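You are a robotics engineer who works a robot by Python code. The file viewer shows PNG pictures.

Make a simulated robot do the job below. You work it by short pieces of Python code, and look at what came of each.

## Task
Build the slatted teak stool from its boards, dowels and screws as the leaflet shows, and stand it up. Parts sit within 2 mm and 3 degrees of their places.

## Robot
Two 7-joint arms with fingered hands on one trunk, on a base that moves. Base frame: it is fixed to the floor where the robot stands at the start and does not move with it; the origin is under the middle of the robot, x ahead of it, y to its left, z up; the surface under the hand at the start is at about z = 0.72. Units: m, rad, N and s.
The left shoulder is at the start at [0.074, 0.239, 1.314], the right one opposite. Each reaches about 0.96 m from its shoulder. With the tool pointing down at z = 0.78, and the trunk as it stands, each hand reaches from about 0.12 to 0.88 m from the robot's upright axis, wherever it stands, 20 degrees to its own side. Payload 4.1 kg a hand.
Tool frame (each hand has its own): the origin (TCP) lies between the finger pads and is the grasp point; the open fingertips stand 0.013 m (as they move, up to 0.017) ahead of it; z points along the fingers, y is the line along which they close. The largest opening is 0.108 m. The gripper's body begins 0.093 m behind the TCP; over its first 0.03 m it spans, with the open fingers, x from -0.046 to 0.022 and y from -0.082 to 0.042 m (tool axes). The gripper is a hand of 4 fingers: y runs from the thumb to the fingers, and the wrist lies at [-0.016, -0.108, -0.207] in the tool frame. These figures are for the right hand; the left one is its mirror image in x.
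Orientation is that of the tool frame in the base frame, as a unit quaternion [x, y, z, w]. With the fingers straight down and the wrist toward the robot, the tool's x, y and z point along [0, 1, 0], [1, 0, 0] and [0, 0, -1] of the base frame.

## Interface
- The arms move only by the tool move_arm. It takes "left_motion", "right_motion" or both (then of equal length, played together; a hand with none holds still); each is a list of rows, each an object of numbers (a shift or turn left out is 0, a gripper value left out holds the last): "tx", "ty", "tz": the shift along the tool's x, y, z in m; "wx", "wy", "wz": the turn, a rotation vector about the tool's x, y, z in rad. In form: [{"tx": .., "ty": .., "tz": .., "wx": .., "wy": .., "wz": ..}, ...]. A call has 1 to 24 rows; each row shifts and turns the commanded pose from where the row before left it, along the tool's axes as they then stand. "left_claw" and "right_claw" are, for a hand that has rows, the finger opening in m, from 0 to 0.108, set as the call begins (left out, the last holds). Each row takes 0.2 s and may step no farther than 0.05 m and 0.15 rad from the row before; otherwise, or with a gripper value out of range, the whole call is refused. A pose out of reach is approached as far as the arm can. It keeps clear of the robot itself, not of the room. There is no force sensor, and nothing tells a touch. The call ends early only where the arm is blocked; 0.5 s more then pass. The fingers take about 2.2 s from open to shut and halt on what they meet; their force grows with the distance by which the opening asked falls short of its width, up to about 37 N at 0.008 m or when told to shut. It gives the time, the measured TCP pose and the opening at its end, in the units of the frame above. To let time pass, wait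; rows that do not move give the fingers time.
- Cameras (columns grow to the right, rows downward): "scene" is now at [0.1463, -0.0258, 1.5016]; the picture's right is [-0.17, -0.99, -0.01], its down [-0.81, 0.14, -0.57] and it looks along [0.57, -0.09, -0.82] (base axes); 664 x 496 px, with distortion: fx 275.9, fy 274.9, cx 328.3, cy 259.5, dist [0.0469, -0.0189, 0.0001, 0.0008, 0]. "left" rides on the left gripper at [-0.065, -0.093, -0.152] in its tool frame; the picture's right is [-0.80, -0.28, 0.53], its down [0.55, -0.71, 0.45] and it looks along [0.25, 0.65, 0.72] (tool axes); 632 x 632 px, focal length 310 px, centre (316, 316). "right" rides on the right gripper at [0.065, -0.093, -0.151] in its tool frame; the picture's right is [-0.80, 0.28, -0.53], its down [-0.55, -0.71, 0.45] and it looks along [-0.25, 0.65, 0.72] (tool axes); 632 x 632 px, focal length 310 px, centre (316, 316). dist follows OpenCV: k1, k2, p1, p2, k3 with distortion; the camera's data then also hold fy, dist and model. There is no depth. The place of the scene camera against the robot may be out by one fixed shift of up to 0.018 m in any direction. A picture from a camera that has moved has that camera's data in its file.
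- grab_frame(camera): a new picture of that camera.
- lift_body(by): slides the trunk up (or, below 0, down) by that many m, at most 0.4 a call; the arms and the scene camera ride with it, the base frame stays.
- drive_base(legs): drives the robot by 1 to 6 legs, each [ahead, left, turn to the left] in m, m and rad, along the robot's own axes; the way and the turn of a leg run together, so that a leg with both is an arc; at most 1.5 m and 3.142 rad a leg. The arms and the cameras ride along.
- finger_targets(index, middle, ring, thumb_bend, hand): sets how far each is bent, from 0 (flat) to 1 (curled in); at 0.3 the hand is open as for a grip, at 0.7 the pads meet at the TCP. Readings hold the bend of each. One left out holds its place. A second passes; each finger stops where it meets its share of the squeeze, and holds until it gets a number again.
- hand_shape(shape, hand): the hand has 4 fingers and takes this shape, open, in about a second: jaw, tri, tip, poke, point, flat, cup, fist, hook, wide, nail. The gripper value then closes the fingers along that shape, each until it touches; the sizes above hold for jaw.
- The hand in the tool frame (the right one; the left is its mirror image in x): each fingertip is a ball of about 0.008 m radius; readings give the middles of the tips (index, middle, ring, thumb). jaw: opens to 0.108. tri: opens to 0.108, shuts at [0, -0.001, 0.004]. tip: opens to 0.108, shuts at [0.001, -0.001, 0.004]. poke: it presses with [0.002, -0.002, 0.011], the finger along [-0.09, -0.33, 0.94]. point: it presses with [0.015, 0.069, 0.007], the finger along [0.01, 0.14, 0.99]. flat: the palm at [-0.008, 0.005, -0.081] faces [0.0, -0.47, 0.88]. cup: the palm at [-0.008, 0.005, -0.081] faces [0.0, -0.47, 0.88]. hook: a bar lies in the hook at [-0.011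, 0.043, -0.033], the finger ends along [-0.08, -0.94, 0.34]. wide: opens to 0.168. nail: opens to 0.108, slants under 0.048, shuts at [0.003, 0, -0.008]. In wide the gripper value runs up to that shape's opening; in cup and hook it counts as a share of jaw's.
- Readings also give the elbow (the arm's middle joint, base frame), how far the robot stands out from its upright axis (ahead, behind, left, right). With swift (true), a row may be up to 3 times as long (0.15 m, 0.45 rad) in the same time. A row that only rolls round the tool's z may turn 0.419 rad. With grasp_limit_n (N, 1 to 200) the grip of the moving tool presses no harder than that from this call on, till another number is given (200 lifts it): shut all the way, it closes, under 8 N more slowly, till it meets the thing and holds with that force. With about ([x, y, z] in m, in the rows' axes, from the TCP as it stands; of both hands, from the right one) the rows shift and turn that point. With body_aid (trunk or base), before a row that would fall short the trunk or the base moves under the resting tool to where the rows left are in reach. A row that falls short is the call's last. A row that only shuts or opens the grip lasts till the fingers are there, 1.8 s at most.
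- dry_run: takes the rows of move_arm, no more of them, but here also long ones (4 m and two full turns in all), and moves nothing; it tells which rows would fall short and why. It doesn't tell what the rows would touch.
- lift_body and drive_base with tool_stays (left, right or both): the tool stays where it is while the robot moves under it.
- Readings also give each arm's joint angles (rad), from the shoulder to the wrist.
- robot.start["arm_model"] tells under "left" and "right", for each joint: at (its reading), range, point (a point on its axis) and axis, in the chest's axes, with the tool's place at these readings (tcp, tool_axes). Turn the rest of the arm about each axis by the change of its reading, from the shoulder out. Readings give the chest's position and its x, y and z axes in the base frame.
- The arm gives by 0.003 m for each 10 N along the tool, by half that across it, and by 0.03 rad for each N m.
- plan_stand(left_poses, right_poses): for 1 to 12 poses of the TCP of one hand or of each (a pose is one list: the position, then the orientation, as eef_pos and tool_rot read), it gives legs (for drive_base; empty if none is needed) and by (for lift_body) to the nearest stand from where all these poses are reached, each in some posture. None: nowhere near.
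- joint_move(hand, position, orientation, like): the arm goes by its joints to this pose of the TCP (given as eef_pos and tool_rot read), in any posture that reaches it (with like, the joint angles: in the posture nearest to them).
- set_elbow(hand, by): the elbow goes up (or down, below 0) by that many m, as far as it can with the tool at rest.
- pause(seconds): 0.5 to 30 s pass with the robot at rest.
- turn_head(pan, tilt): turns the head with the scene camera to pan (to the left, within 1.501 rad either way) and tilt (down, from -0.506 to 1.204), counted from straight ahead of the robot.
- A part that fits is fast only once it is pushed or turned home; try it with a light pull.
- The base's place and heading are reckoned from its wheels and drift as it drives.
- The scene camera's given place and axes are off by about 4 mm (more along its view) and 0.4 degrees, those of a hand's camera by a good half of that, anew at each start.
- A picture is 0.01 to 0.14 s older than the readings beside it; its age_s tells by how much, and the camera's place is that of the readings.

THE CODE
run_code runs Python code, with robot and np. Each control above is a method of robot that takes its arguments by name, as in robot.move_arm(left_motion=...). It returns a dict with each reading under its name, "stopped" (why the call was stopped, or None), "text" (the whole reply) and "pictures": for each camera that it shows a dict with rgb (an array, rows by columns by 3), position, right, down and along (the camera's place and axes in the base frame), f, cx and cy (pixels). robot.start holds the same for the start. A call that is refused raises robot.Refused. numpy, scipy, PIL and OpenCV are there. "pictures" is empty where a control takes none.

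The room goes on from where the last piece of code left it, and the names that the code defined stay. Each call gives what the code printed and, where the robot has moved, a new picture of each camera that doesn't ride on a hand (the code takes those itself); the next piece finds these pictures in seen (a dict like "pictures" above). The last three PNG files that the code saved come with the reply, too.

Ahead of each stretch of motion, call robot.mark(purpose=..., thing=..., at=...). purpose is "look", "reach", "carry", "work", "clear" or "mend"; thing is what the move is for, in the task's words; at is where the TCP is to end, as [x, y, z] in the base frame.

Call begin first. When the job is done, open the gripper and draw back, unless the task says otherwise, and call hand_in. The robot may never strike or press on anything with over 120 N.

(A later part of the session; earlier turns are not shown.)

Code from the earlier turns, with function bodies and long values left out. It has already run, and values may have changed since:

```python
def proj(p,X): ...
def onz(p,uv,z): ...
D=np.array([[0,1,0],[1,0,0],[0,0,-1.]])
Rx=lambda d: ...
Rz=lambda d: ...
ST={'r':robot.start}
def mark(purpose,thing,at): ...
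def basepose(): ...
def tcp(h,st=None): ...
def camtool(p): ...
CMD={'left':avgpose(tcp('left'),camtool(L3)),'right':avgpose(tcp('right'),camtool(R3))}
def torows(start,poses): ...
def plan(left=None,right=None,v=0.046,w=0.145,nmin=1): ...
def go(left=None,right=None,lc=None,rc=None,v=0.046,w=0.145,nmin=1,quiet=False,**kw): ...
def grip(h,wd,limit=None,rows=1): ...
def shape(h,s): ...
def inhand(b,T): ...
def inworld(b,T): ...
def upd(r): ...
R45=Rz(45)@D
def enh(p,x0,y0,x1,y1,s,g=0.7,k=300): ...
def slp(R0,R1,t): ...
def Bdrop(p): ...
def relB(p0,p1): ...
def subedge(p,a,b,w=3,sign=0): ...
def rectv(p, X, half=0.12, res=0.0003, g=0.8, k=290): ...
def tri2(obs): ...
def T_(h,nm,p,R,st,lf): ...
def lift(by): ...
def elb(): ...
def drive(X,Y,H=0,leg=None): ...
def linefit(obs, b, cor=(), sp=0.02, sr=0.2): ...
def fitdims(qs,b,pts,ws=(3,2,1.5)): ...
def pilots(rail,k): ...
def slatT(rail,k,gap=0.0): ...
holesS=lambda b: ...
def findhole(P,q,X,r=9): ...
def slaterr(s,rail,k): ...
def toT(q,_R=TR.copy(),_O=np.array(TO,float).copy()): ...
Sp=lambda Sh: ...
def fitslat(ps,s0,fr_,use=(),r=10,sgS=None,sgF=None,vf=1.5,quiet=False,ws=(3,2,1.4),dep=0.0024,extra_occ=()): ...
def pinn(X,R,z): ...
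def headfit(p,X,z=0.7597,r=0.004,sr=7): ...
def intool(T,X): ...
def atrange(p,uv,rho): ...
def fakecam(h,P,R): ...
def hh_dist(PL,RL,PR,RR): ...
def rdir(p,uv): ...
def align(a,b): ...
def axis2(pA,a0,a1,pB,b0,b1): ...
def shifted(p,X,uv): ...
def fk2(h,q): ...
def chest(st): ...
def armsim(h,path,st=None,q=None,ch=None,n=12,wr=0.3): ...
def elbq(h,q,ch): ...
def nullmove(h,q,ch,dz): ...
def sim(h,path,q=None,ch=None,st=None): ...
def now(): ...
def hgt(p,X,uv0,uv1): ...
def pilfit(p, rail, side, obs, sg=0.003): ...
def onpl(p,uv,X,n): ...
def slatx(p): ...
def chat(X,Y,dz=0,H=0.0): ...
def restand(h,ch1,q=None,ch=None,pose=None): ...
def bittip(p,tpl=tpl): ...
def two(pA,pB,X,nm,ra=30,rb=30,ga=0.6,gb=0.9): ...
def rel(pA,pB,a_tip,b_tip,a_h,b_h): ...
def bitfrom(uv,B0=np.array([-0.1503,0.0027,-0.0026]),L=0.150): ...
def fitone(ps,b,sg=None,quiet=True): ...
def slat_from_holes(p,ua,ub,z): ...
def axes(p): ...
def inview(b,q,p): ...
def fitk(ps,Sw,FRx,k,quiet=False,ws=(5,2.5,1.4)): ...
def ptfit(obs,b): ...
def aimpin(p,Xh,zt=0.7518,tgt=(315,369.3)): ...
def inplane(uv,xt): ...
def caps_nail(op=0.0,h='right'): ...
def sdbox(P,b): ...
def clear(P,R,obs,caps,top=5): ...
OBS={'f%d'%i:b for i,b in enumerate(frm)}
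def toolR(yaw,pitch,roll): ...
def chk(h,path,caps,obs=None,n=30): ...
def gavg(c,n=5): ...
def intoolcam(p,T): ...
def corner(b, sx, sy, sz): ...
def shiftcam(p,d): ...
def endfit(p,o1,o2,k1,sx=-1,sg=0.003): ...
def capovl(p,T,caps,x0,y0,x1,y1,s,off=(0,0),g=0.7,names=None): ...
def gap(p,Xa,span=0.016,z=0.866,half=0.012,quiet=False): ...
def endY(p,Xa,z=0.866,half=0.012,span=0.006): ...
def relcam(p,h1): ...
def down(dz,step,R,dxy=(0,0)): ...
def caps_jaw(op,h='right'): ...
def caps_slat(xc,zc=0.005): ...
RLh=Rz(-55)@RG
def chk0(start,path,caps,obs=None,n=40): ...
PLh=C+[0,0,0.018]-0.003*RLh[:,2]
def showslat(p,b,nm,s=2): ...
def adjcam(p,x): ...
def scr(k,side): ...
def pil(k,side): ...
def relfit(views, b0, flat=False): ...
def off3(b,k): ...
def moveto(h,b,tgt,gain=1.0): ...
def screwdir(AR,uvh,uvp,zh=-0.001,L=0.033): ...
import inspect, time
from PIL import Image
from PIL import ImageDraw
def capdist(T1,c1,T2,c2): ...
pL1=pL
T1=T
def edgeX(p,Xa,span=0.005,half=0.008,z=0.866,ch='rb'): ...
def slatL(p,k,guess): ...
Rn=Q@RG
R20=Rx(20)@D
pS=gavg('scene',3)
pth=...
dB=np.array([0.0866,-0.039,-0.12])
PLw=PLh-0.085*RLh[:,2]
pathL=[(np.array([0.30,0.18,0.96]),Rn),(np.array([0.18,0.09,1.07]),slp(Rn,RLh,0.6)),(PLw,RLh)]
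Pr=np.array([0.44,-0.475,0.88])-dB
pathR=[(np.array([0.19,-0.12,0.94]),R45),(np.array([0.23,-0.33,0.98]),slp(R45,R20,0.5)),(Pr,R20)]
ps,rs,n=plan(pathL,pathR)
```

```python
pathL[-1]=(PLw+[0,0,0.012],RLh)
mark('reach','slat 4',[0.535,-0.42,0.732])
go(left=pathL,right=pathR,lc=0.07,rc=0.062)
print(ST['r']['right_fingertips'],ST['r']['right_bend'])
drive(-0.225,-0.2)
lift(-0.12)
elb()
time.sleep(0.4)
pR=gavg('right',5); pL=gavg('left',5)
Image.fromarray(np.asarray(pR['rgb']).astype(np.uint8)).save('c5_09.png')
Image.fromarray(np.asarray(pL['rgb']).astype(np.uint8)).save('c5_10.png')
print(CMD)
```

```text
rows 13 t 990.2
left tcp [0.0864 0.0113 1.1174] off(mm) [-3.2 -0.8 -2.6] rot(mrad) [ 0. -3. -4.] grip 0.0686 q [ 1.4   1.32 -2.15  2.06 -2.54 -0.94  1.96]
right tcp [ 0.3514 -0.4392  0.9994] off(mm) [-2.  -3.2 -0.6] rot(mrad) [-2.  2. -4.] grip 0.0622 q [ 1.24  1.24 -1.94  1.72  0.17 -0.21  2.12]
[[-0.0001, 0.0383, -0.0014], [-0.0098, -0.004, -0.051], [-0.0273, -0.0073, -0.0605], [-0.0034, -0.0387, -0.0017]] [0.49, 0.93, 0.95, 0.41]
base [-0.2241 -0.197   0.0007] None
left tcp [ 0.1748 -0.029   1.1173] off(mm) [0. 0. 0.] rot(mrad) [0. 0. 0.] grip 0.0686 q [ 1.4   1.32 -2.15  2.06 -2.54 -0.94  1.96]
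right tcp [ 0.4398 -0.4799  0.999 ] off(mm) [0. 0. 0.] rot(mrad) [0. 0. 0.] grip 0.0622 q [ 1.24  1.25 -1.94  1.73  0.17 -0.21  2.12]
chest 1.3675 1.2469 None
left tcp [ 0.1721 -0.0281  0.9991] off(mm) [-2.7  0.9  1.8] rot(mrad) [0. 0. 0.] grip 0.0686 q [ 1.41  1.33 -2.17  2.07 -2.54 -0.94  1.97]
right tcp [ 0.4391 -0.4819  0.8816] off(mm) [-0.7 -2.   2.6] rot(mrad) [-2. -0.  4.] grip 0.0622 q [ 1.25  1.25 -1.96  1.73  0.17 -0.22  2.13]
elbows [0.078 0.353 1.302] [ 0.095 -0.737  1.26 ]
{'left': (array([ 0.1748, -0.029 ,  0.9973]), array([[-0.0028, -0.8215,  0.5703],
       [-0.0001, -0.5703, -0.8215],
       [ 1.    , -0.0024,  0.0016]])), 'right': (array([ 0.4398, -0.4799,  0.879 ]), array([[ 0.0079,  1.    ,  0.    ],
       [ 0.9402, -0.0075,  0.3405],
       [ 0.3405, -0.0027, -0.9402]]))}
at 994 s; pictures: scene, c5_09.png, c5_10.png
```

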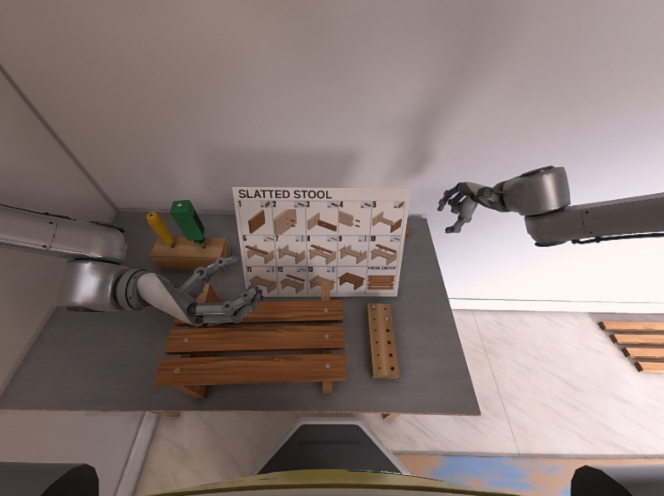

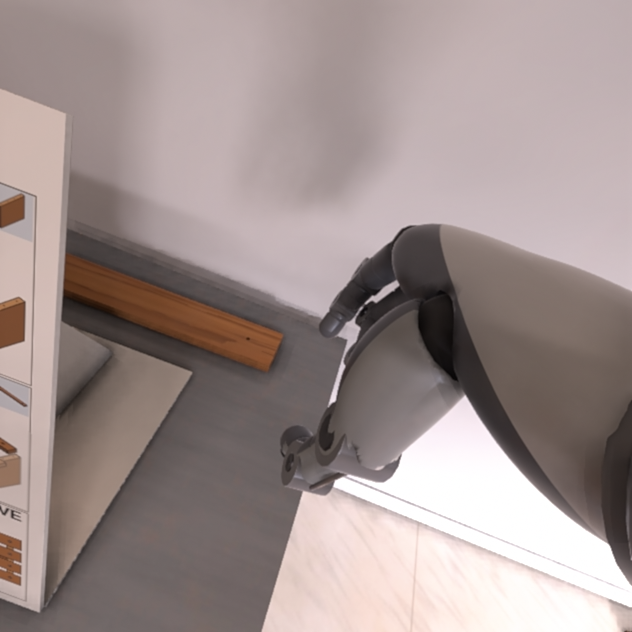

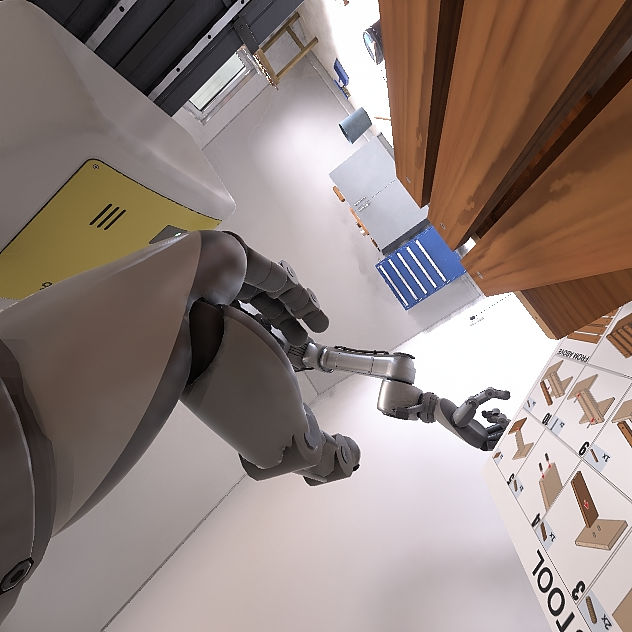

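```python
enh(pR,170,280,360,400,6).save('c5_11.png')
enh(pR,50,200,200,380,5).save('c5_12.png')
for nm,uv,z in [('bk',(283.5,333),0.736),('fr',(268,368),0.736),('hole',(248,339),0.736),('bkL',(67,255),0.736),('frL',(64,288),0.736),('plate',(192,371),0.722),('plate2',(62,322),0.722),('plate3',(48,605),0.722),('corner',(346,340),0.72),('redge',(262,630),0.72),('tbk',(70,228),0.72)]:
    print(nm,onz(pR,np.array(uv,float),z))
print('leaf top',onpl(pR,np.array([71.,115.]),np.array([0,-0.368,0]),np.array([0,1.,0])),pR['position'])
```

```text
bk [ 0.5659 -0.4397  0.736 ]
fr [ 0.5141 -0.4406  0.736 ]
hole [ 0.5397 -0.4052  0.736 ]
bkL [ 0.5574 -0.1624  0.736 ]
frL [ 0.5146 -0.1958  0.736 ]
plate [ 0.485  -0.3656  0.722 ]
plate2 [ 0.4831 -0.215   0.722 ]
plate3 [ 0.2931 -0.371   0.722 ]
corner [ 0.6035 -0.5178  0.72  ]
redge [ 0.3198 -0.5171  0.72  ]
tbk [ 0.6112 -0.1137  0.72  ]
leaf top [ 0.4411 -0.368   0.9868] [ 0.3471 -0.4718  1.0451]
at 994 s; pictures: c5_11.png, c5_12.png
```

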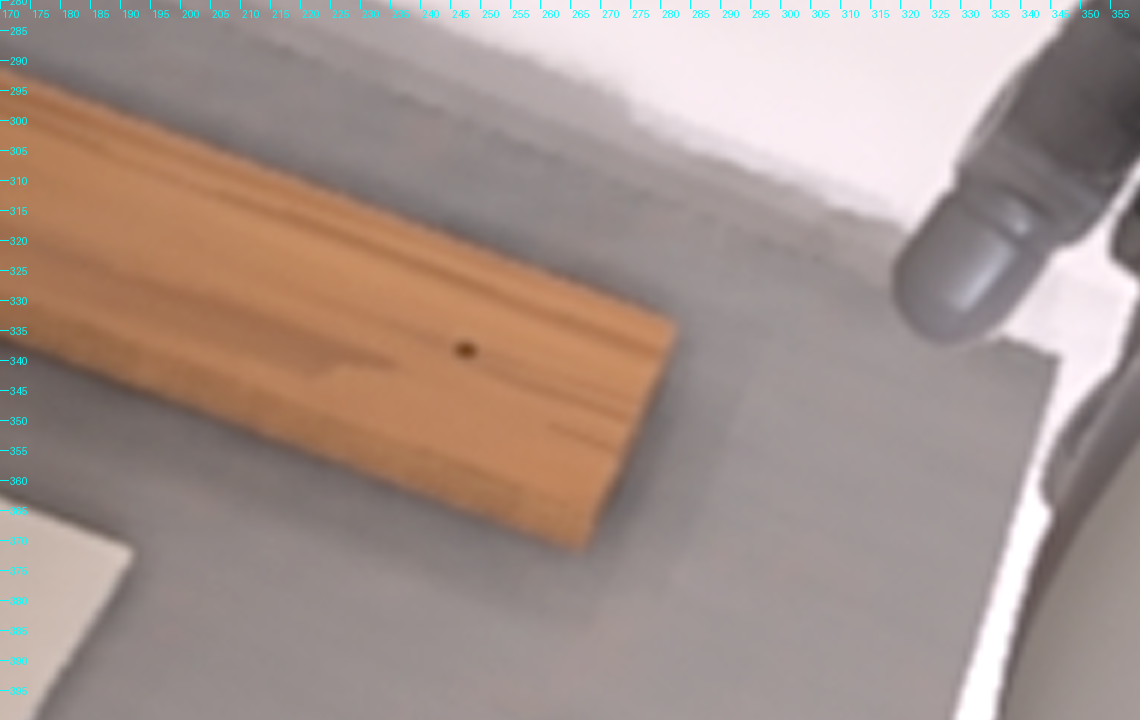

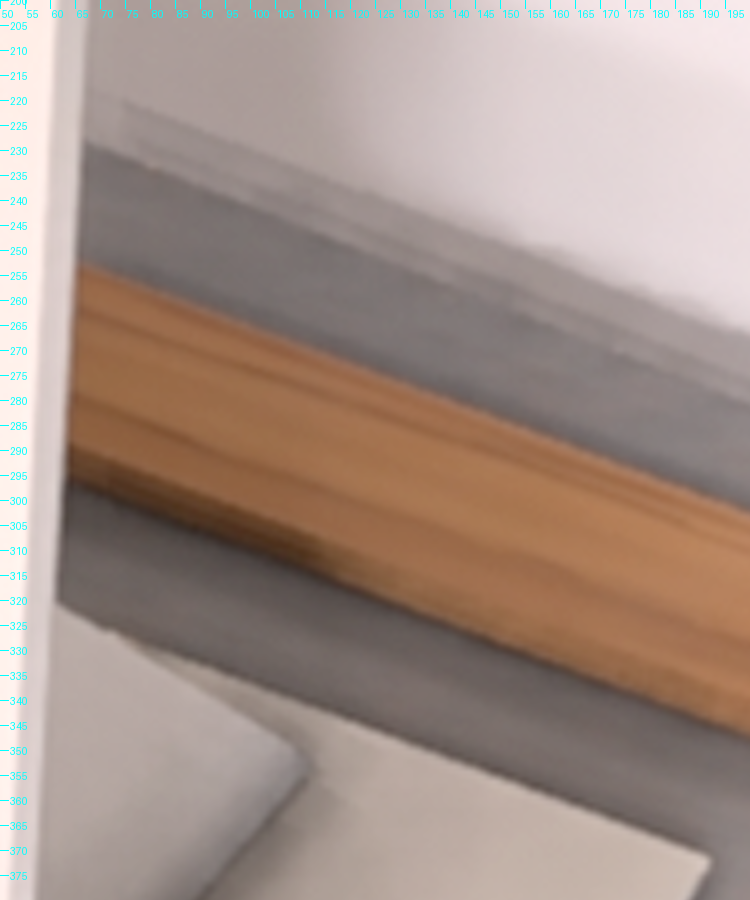

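```python
enh(pR,320,460,632,632,4,g=2.0,k=255).save('c5_13.png')
for uv in [(340,492),(480,545),(628,607),(340,478),(628,590)]: print(uv,onz(pR,np.array(uv,float),0.0))
pS=seen['scene']; pS=gavg('scene',3)
for uv in [(470,310),(560,312),(650,314)]: print(uv,onz(pS,np.array(uv,float),0.0))
enh(pS,440,280,664,340,5,g=2.0,k=255).save('c5_14.png')
```

```text
(340, 492) [ 0.6036 -0.7318  0.    ]
(480, 545) [ 0.6087 -1.1959  0.    ]
(628, 607) [ 0.5983 -1.6802  0.    ]
(340, 478) [ 0.6418 -0.7224  0.    ]
(628, 590) [ 0.6442 -1.6984  0.    ]
(470, 310) [ 0.5945 -0.995   0.    ]
(560, 312) [ 0.5908 -1.4907  0.    ]
(650, 314) [ 0.5853 -1.9881  0.    ]
at 994 s; pictures: c5_13.png, c5_14.png
```

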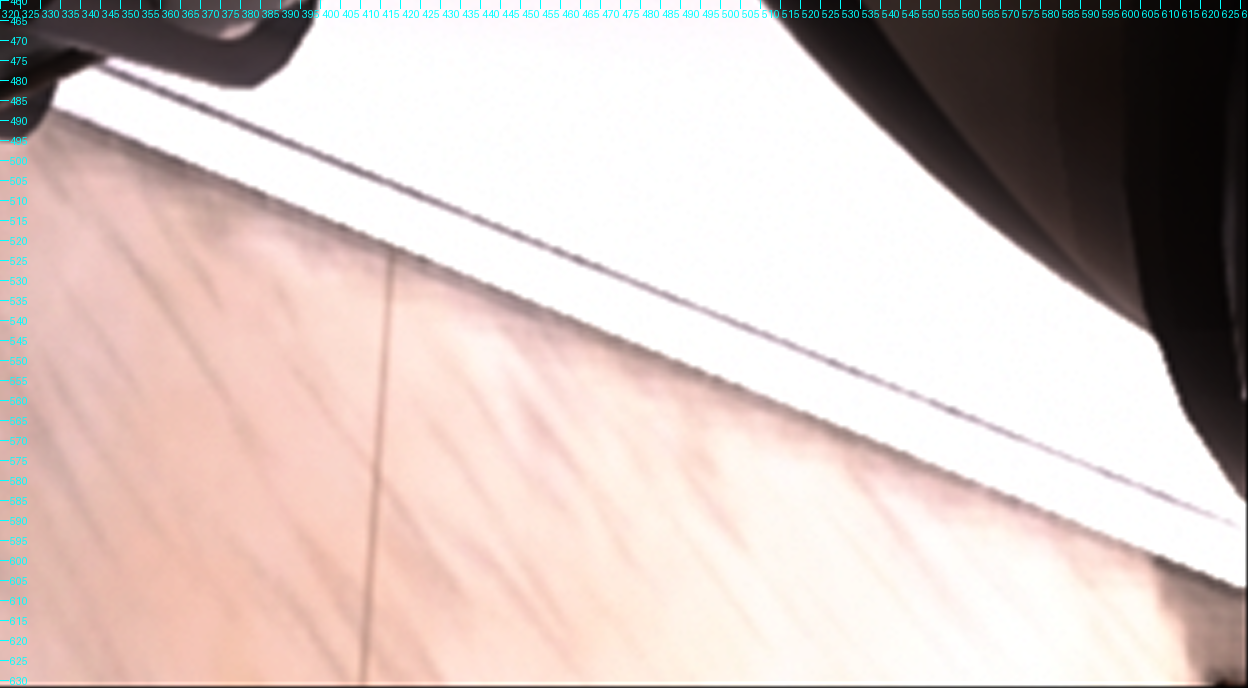

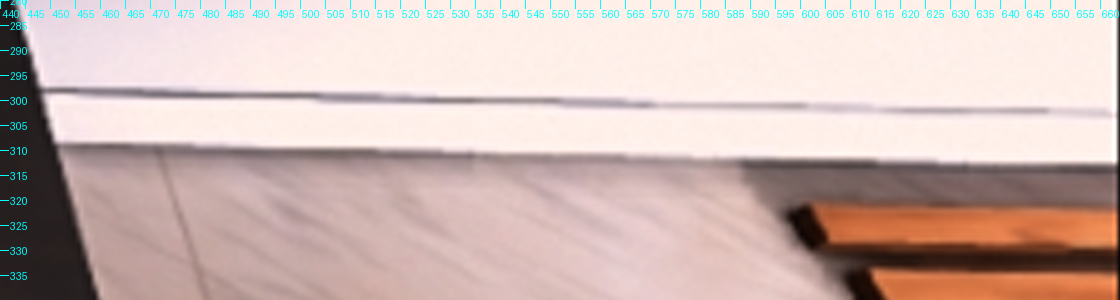

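```python
T=camtool(pR)
def handov(p,T,nm,half=45,s=10,c=(0,0,-0.03)):
    u_=np.round(proj(p,T[0]+T[1]@np.array(c))).astype(int)
    im=enh(p,u_[0]-half,u_[1]-half,u_[0]+half,u_[1]+half,s); dr=ImageDraw.Draw(im)
    for z in (0,-0.01,-0.02,-0.03):
        pts=[tuple((proj(p,T[0]+T[1]@np.array([-0.01,y,z]))-(u_-half))*s) for y in (-0.04,0.06)]
        dr.line(pts,fill=(0,255,0)); dr.text(pts[1],str(z),fill=(255,0,0))
    for t in ST['r']['right_fingertips']:
        q=(proj(p,T[0]+T[1]@np.array(t))-(u_-half))*s; dr.ellipse([q[0]-3,q[1]-3,q[0]+3,q[1]+3],fill=(255,0,0))
    im.save(nm)
handov(pL,T,'c5_15.png',half=40,s=11)
handov(pL1,T1,'c5_16.png',half=75,s=6)
```

```text
at 994 s; pictures: c5_15.png, c5_16.png
```

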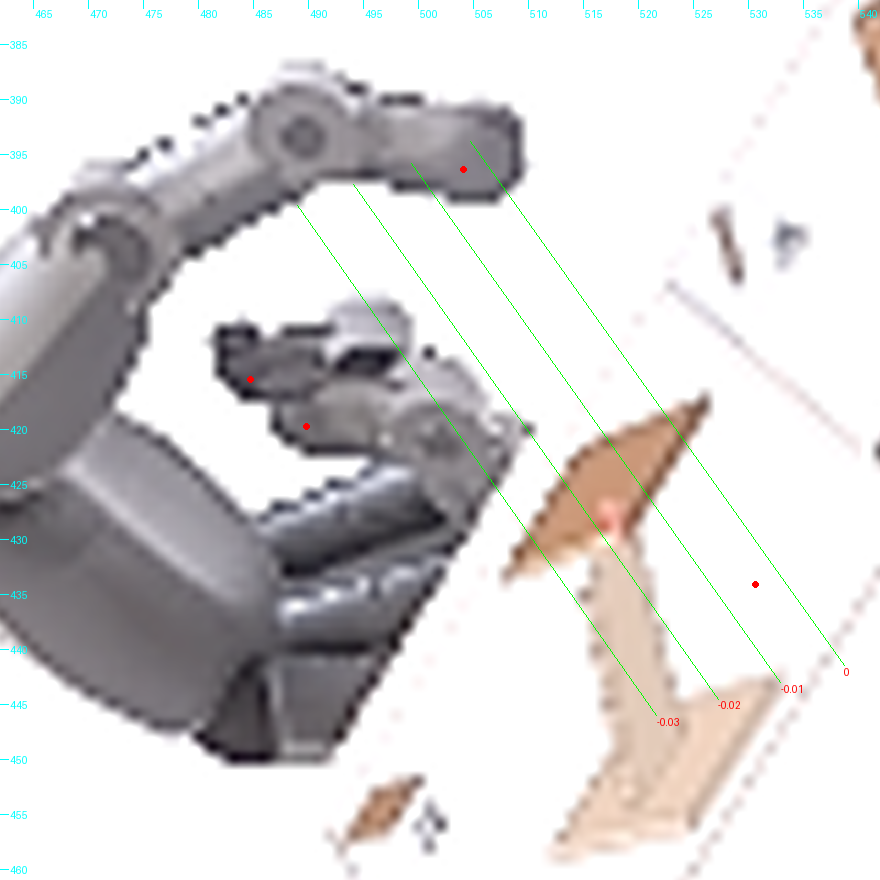

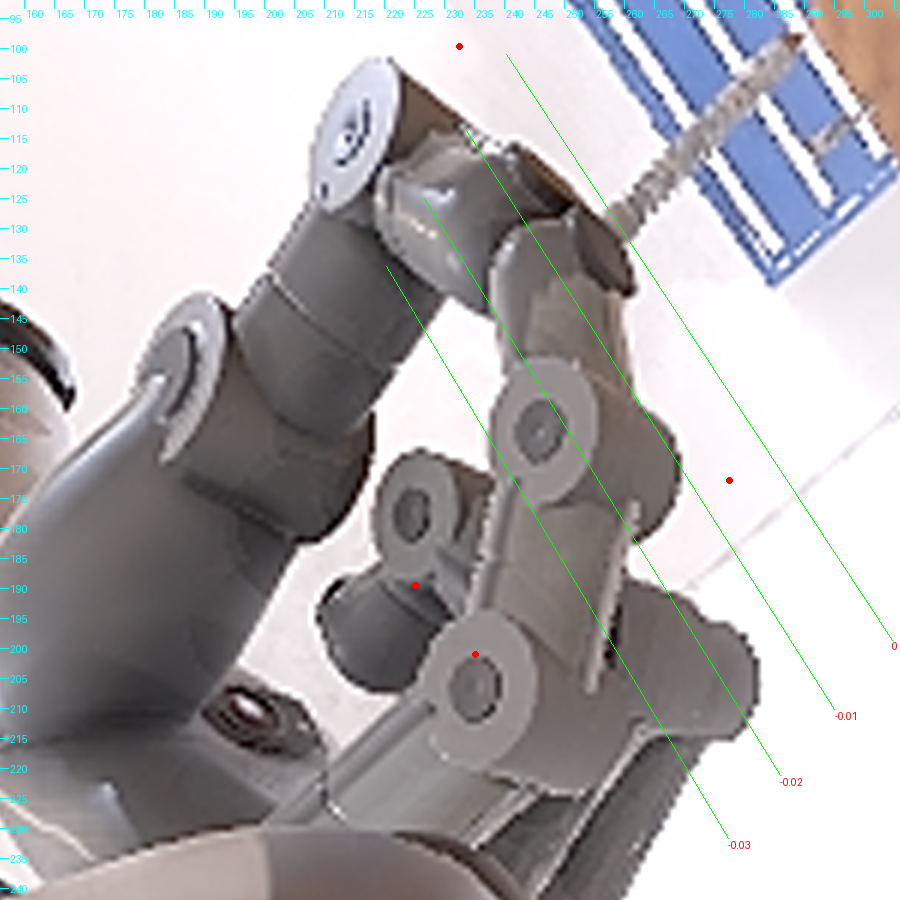

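```python
OBS['wall']=(np.array([0.665,0,1.]),np.eye(3),[0.1,3,2])
OBS['table']=(np.array([0.3025,0.01,0.70]),np.eye(3),[0.605,1.05,0.04])
Rpk=Rz(1)@Rx(20)@toolR(0,0,2)
print(Rpk)
Pk=np.array([0.541,-0.422,0.729])
path=[(np.array([0.51,-0.44,0.81]),Rpk),(Pk+[0,-0.003,0.035],Rpk)]
chk('right',path+[(Pk,Rpk)],caps_nail(0.062),{k:v for k,v in OBS.items() if k!='table'})
go(right=path,v=0.035)
time.sleep(0.4)
pR=gavg('right',5); T=camtool(pR)
enh(pR,200,270,400,480,4.5).save('c5_17.png')
print(T[0],[np.round(proj(pR,np.array(p)),1) for p in [(0.5652,-0.4397,0.736),(0.5192,-0.4406,0.736),(0.5405,-0.4052,0.736)]])
```

```text
[[-0.0164  0.999  -0.0409]
 [ 0.9395  0.0294  0.3412]
 [ 0.342  -0.0328 -0.9391]]
[((-1.5, 'idx3', 'wall'), np.float64(0.83)), ((-1.5, 'idx3', 'wall'), np.float64(0.86)), ((-1.5, 'idx3', 'wall'), np.float64(0.9)), ((-1.5, 'idx3', 'wall'), np.float64(0.93)), ((-1.5, 'idx3', 'wall'), np.float64(0.97)), ((-1.5, 'idx3', 'wall'), np.float64(1.0))]
rows 6 t 995.7
right tcp [ 0.5419 -0.4254  0.764 ] off(mm) [ 0.9 -0.4 -0. ] rot(mrad) [-1.  0.  6.] grip 0.0622 q [ 1.16  0.79 -1.98  1.11  0.39  0.    2.01]
[ 0.5412 -0.4249  0.764 ] [array([333.5, 375.9]), array([313.4, 438.3]), array([275.1, 386.3])]
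at 996 s; pictures: scene, c5_17.png
```

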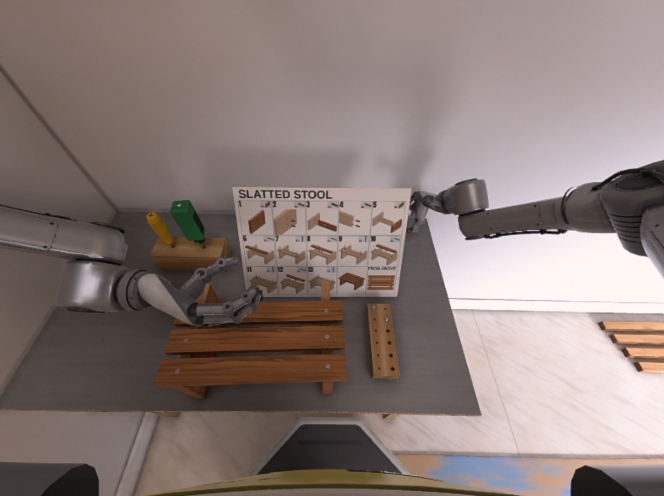

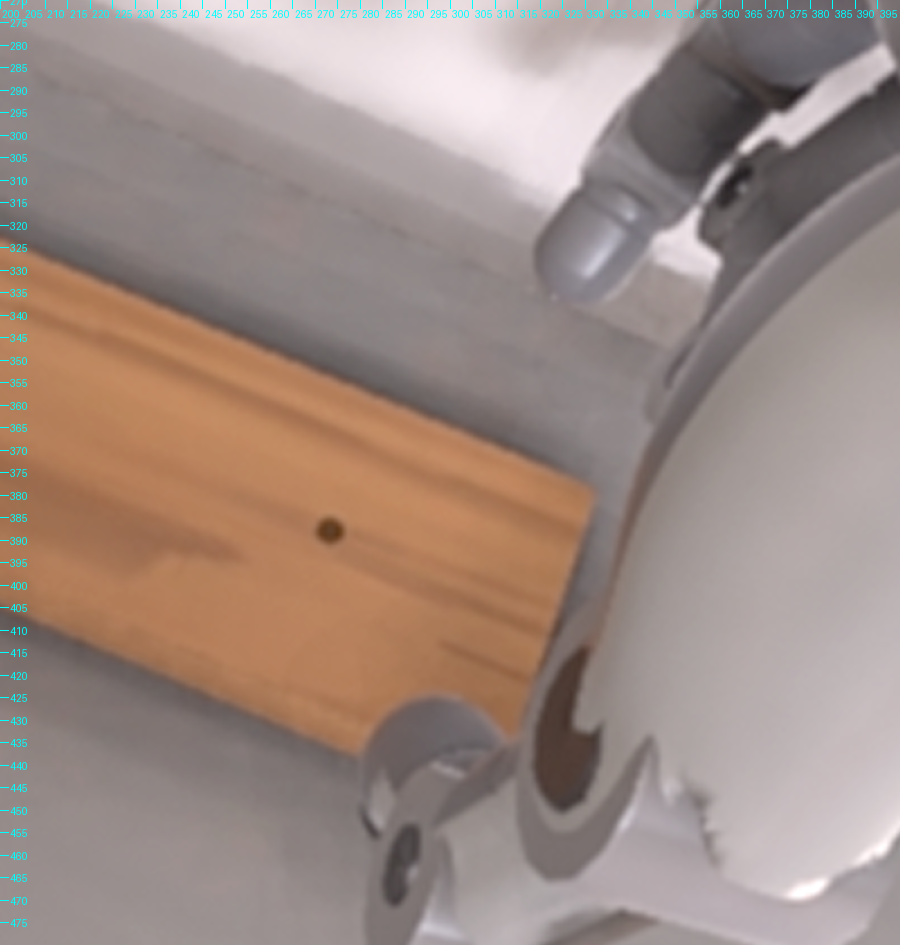

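```python
hole=onz(pR,np.array([273.3,387.8]),0.736); print(hole)
Rpk=Rz(1)@Rx(20)@toolR(0,0,-2); print(Rpk[:,2])
Pk=np.array([hole[0]-0.001,hole[1]-0.017,0.7292])
print(clear(Pk,Rpk,OBS,caps_nail(0.062),4))
go(right=[(Pk+[0,0,0.012],Rpk),(Pk,Rpk)],v=0.012)
r=grip('right',0.03,limit=20)
upd(robot.pause(seconds=0.5))
print(ST['r']['right_grip_width'],ST['r']['right_fingertips'])
time.sleep(0.3)
pR=gavg('right',4); T=camtool(pR)
enh(pR,200,270,400,480,4.5).save('c5_18.png')
```

```text
[ 0.539  -0.4046  0.736 ]
[ 0.0289  0.3424 -0.9391]
[(3.6, 'idx3', 'wall'), (4.6, 'idx2', 'wall'), (7.1, 'th1', 'table'), (9.1, 'idx1', 'table')]
rows 3 t 996.8
right tcp [ 0.5378 -0.4204  0.7316] off(mm) [-0.2  1.1  2.4] rot(mrad) [-5.  2.  2.] grip 0.0619 q [ 0.99  0.75 -1.75  1.05  0.25 -0.07  1.95]
right grip 0.0364 bend [0.65, 0.97, 0.99, 0.23] tips [[0.0008, 0.0249, -0.008], [-0.0102, -0.004, -0.0583], [-0.0277, -0.0075, -0.0653], [-0.0017, -0.0285, -0.0069]]
0.0369 [[0.0008, 0.0249, -0.008], [-0.0098, -0.0024, -0.0625], [-0.0265, -0.0064, -0.0697], [-0.0009, -0.0284, -0.0076]]
at 999 s; pictures: scene, c5_18.png
```

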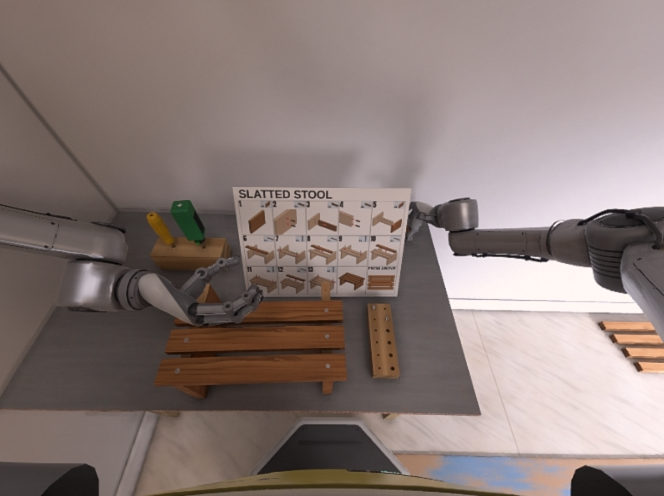

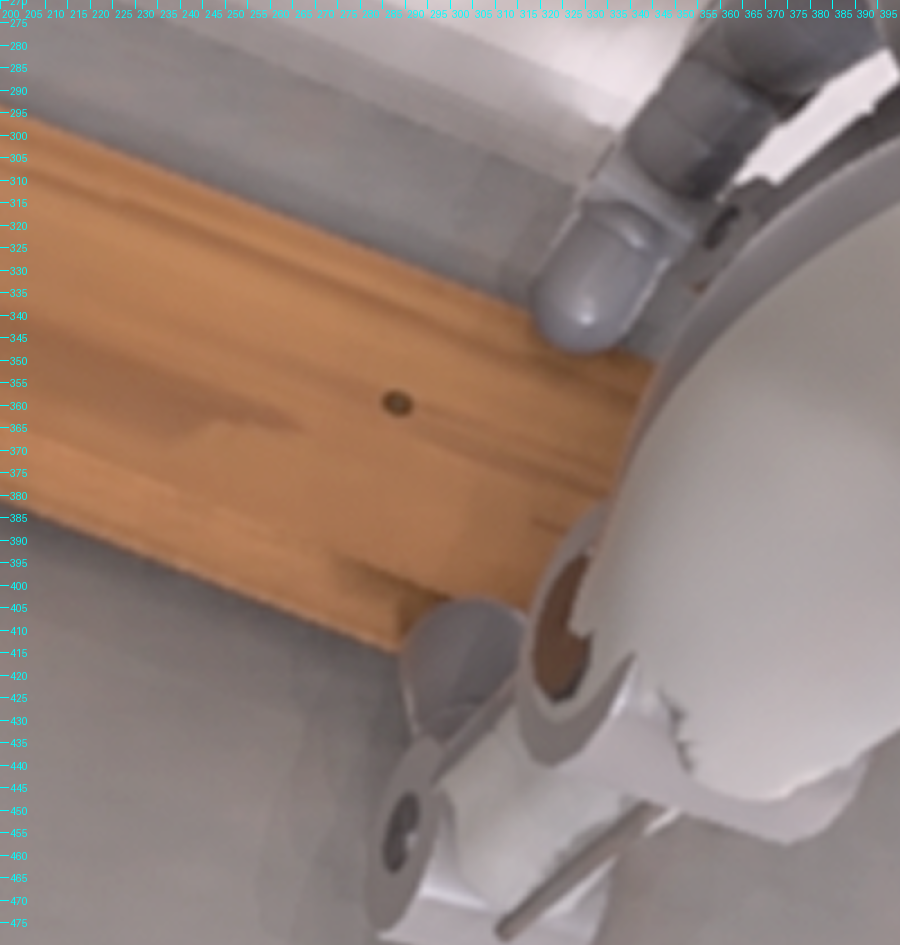

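```python
mark('mend','slat 4',Pk+[0,0,-0.007])
r=grip('right',0.053)
Rpk=Rz(1)@Rx(15)@toolR(0,0,-1)
Pk=Pk+[-0.001,0,-0.0068]
go(right=[(Pk,Rpk)],v=0.004,w=0.05)
print(ST['r']['right_fingertips'])
r=grip('right',0.034,limit=20)
upd(robot.pause(seconds=0.5))
print(ST['r']['right_grip_width'],ST['r']['right_fingertips'],tcp('right')[0])
time.sleep(0.3)
pR=gavg('right',4); T=camtool(pR)
enh(pR,200,270,400,480,4.5).save('c5_19.png')
```

```text
right grip 0.0534 bend [0.54, 0.93, 0.96, 0.33] tips [[-0.0002, 0.0345, -0.005], [-0.0097, -0.0035, -0.0526], [-0.0269, -0.0079, -0.0612], [-0.002, -0.035, -0.0054]]
rows 2 t 1001.0
right tcp [ 0.5364 -0.4203  0.7239] off(mm) [-0.6  1.3  1.5] rot(mrad) [1. 6. 8.] grip 0.0535 q [ 1.04  0.73 -1.85  1.06  0.29 -0.13  1.95]
[[0.0003, 0.0343, -0.0056], [-0.0107, -0.0038, -0.0506], [-0.0271, -0.0082, -0.0607], [-0.0014, -0.0344, -0.0068]]
right grip 0.0396 bend [0.64, 0.96, 0.98, 0.26] tips [[0.0005, 0.0263, -0.0077], [-0.01, -0.0033, -0.0561], [-0.0277, -0.0067, -0.065], [-0.0012, -0.0305, -0.0076]]
0.0391 [[0.0005, 0.0263, -0.0077], [-0.0109, -0.0031, -0.0607], [-0.0268, -0.0061, -0.0702], [-0.0012, -0.0305, -0.0076]] [ 0.5364 -0.4226  0.7227]
at 1003 s; pictures: scene, c5_19.png
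```

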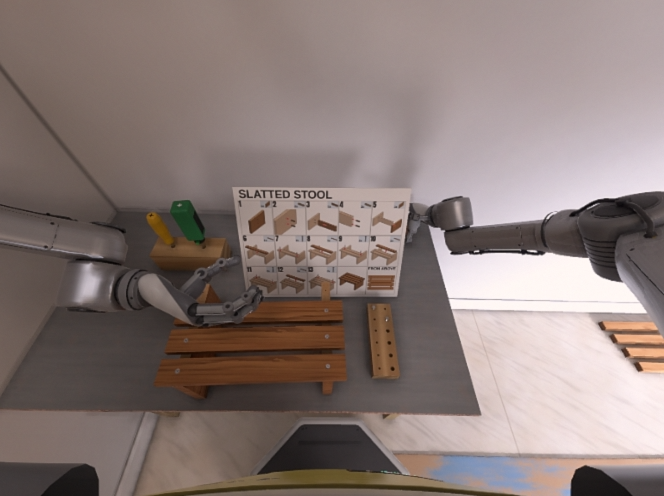

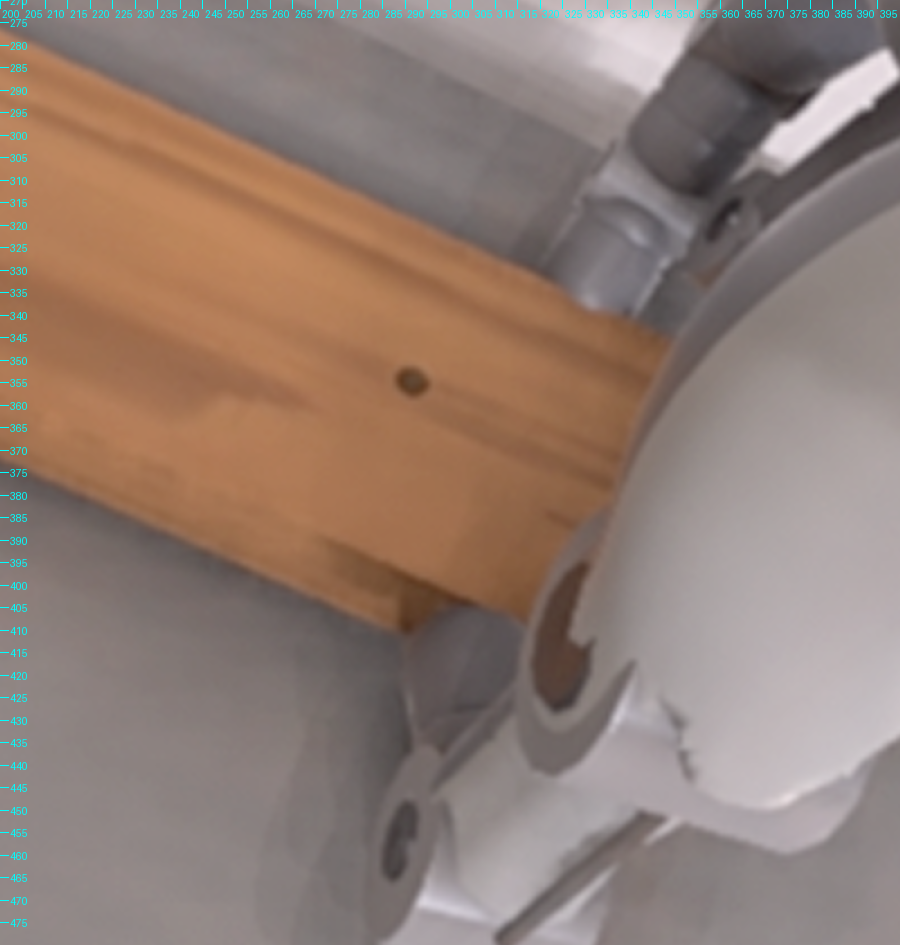

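```python
P0=CMD['right'][0].copy()
Pe=np.array([0.521,P0[1]-0.185,P0[2]+0.002])
Re=Rz(-2)@Rx(6)@toolR(0,0,-1)
mark('carry','slat 4',Pe)
path=[(P0+[-0.002,-0.015,0.003],Rpk),(P0+[-0.011,-0.10,0.003],slp(Rpk,Re,0.5)),(Pe,Re)]
sim('right',path,st=now())
go(right=path,v=0.022)
print(ST['r']['right_grip_width'],ST['r']['right_fingertips'])
time.sleep(0.4)
pR=gavg('right',4); T=camtool(pR)
Image.fromarray(np.asarray(pR['rgb']).astype(np.uint8)).save('c5_20.png')
```

```text
[ 0.535 -0.437  0.725] [ 1.04  0.74 -1.87  1.    0.32 -0.06  1.94] elb [ 0.173 -0.578  1.133] wr [ 0.42 -0.51  0.92] mg 0.70 j3
  [ 0.526 -0.522  0.725] [ 1.02  0.82 -1.9   0.98  0.3  -0.02  1.91] elb [ 0.158 -0.607  1.142] wr [ 0.41 -0.57  0.92] mg 0.67 j3
  [ 0.521 -0.607  0.724] [ 1.    0.86 -1.95  0.86  0.32  0.06  1.88] elb [ 0.148 -0.62   1.141] wr [ 0.41 -0.64  0.93] mg 0.62 j3
rows 10 t 1005.8
right tcp [ 0.5195 -0.6065  0.724 ] off(mm) [-1.5  0.  -0.4] rot(mrad) [-5.  3.  3.] grip 0.0391 q [ 1.    0.9  -1.9   0.97  0.34 -0.02  1.81]
0.0391 [[0.0023, 0.0261, -0.0077], [-0.0101, -0.002, -0.0637], [-0.028, -0.0041, -0.0706], [-0.0009, -0.0298, -0.0092]]
at 1006 s; pictures: scene, c5_20.png
```

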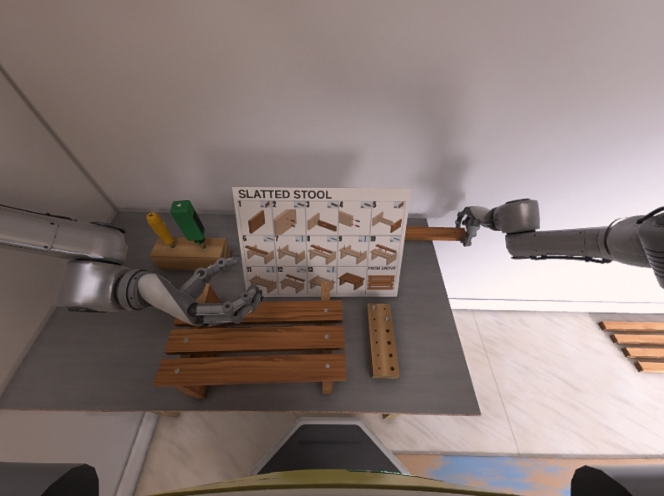

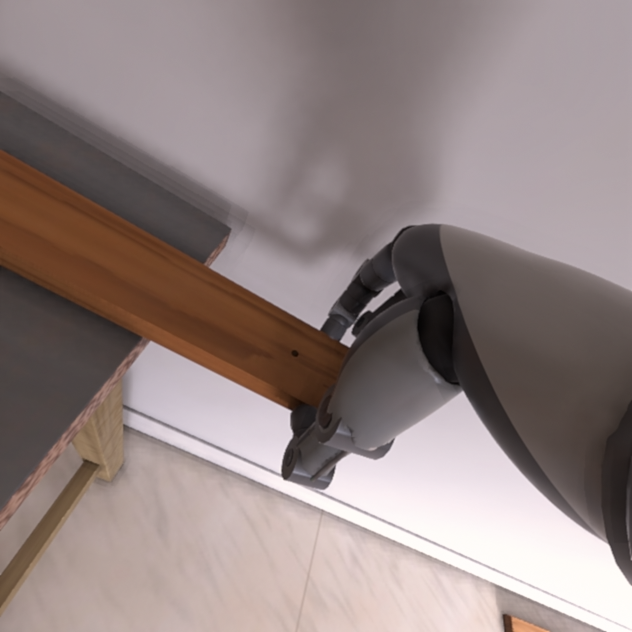

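```python
hole=onz(pR,np.array([295.,353.3]),0.737); print(hole)
for uv in [(143,337),(229,229),(0,510)]: print('edge',onz(pR,np.array(uv,float),0.72))
a=onz(pR,np.array([0,151.]),0.736); b=onz(pR,np.array([320,331.]),0.737); print(a,b,np.degrees(np.arctan2((a-b)[0],(a-b)[1])))
```

```text
[ 0.5225 -0.5885  0.737 ]
edge [ 0.5001 -0.5155  0.72  ]
edge [ 0.6023 -0.5148  0.72  ]
edge [ 0.4221 -0.5147  0.72  ]
[ 0.5487 -0.4094  0.736 ] [ 0.5454 -0.5984  0.737 ] 0.9985663957414344
at 1006 s; pictures: none, as the robot has not moved
```

```python
P0=CMD['right'][0].copy()
mark('clear','slat 4',[0.51,-0.55,0.785])
r=upd(robot.move_arm(right_motion=torows(CMD['right'],[(P0+[0,0,-0.001],Re)]*3),right_claw=0.06)); CMD['right']=(P0+[0,0,-0.001],Re)
print(r['right_grip_width'])
Rg=Rz(-1)@D
go(right=[(P0+[0,0,0.03],Re),(np.array([0.51,-0.55,0.785]),Rg)],v=0.03)
shape('right','jaw')
Pg=np.array([0.523,-0.449-0.018,0.7345])
mark('reach','slat 4',Pg)
print(clear(Pg,Rg,OBS,caps_jaw(0.066),5))
go(right=[(Pg+[-0.004,-0.02,0.045],Rg),(Pg+[0,0,0.035],Rg)],rc=0.066,v=0.02)
print(ST['r']['right_grip_width'])
time.sleep(0.4)
pR=gavg('right',4); T=camtool(pR)
Image.fromarray(np.asarray(pR['rgb']).astype(np.uint8)).save('c5_21.png')
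```

```text
0.0538
rows 5 t 1008.5
right tcp [ 0.5099 -0.549   0.786 ] off(mm) [-0.1  1.   1. ] rot(mrad) [-6.  2. -3.] grip 0.0594 q [ 1.23  0.97 -2.08  1.35  0.37 -0.32  1.85]
right jaw 0.1008 [[0.0092, 0.0609, 0.0043], [-0.0097, 0.0554, 0.0043], [-0.0271, 0.0569, 0.0009], [-0.0075, -0.0608, 0.0014]]
[(1.5, 'th1', 'table'), (2.5, 'f1', 'table'), (2.5, 'f1', 'table'), (2.5, 'f1', 'table'), (14.3, 'cam', 'leaf')]
rows 6 t 1011.8
right tcp [ 0.5218 -0.4678  0.7701] off(mm) [-1.2 -0.8  0.6] rot(mrad) [-6.  2.  3.] grip 0.0662 q [ 1.26  0.84 -2.08  1.35  0.43 -0.43  1.88]
0.0662
at 1012 s; pictures: scene, c5_21.png
```

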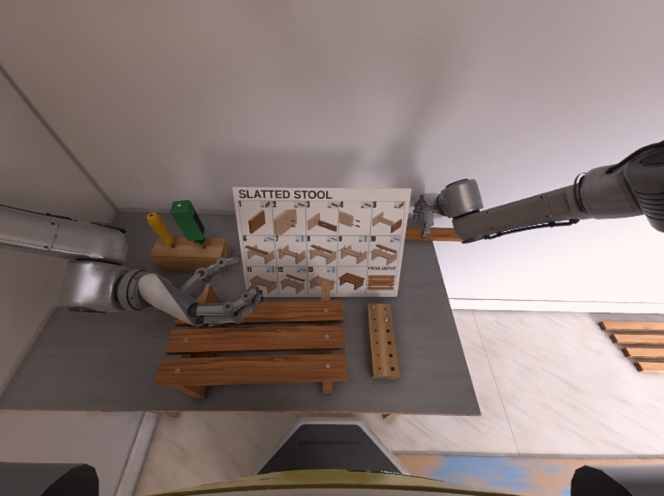

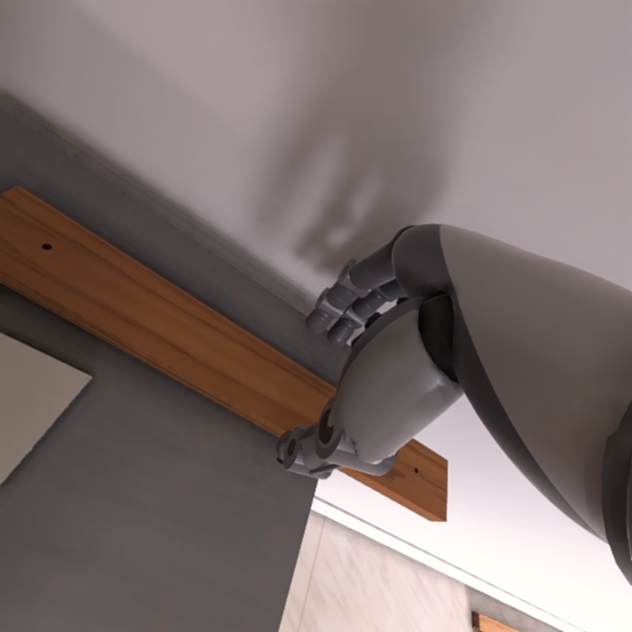

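```python
ua=np.array([416.2,470.3]); ub=np.array([46.8,246.6])
for z in (0.736,0.738,0.740):
    b4=slat_from_holes(pR,ua,ub,z); print(z,b4[0],b4[1][:,0])
W=Image.new('RGB',(1200,600)); W.paste(enh(pR,406,460,426,480,30),(0,0)); W.paste(enh(pR,37,236,57,256,30),(600,0)); W.save('c5_22.png')
```

```text
hole dist 0.2842911982077012
0.736 [ 0.5241 -0.4487  0.728 ] [0.0202 0.9998 0.    ]
hole dist 0.2812100884042831
0.738 [ 0.523  -0.4482  0.73  ] [0.0202 0.9998 0.    ]
hole dist 0.278128978600865
0.74 [ 0.522  -0.4477  0.732 ] [0.0202 0.9998 0.    ]
at 1012 s; pictures: c5_22.png
```

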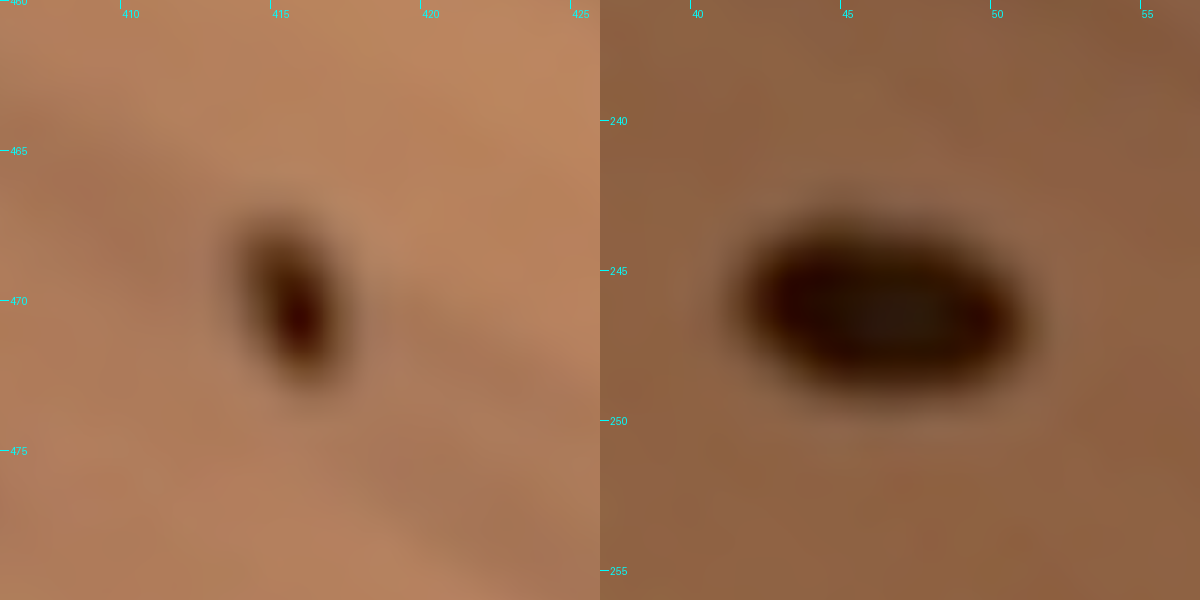

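```python
Rg=Rz(-1.16)@D
Pg=np.array([0.5228,-0.4655,0.7335])
go(right=[(Pg+[0,0,0.01],Rg),(Pg,Rg)],v=0.014)
r=grip('right',0.025,limit=200)
upd(robot.pause(seconds=0.6))
print(ST['r']['right_grip_width'],ST['r']['right_fingertips'],tcp('right')[0])
mark('carry','slat 4',Pg+[0,-0.01,0.04])
go(right=[(Pg+[0,-0.002,0.015],Rg),(Pg+[0,-0.012,0.04],Rg)],v=0.012)
print(ST['r']['right_grip_width'],ST['r']['right_fingertips'])
time.sleep(0.4)
pR=gavg('right',4); T=camtool(pR)
b4=(np.array([0.5224,-0.448,0.7313]),b4[1],b4[2])
bH=inhand(b4,(Pg+[-0.001,-0.0005,0.001],Rg)); print(bH[0])
showslat(pR,inworld(bH,T),'c5_23.png')
```

```text
rows 3 t 1012.8
right tcp [ 0.5206 -0.4661  0.7336] off(mm) [-2.2 -0.6  0.1] rot(mrad) [-3.  3.  6.] grip 0.0661 q [ 1.18  0.78 -2.05  1.24  0.39 -0.4   1.89]
right grip 0.0326 bend [0.55, 0.56, 0.56, 0.55] tips [[0.0084, 0.0267, 0.0048], [-0.0096, 0.0266, 0.0039], [-0.0272, 0.0271, 0.0005], [-0.0019, -0.0273, 0.003]]
0.0315 [[0.0089, 0.0278, 0.0037], [-0.0091, 0.0266, 0.0048], [-0.0272, 0.0271, 0.0005], [-0.0019, -0.0273, 0.003]] [ 0.5205 -0.4663  0.7337]
rows 5 t 1016.4
right tcp [ 0.5213 -0.4786  0.773 ] off(mm) [-1.5 -1.1 -0.5] rot(mrad) [-5.  4.  4.] grip 0.0317 q [ 1.27  0.86 -2.08  1.36  0.43 -0.42  1.88]
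0.0317 [[0.0089, 0.0278, 0.0037], [-0.0091, 0.0266, 0.0048], [-0.0263, 0.0283, -0.0008], [-0.0019, -0.0288, 0.0036]]
[0.018  0.0002 0.0032]
at 1016 s; pictures: scene, c5_23.png
```

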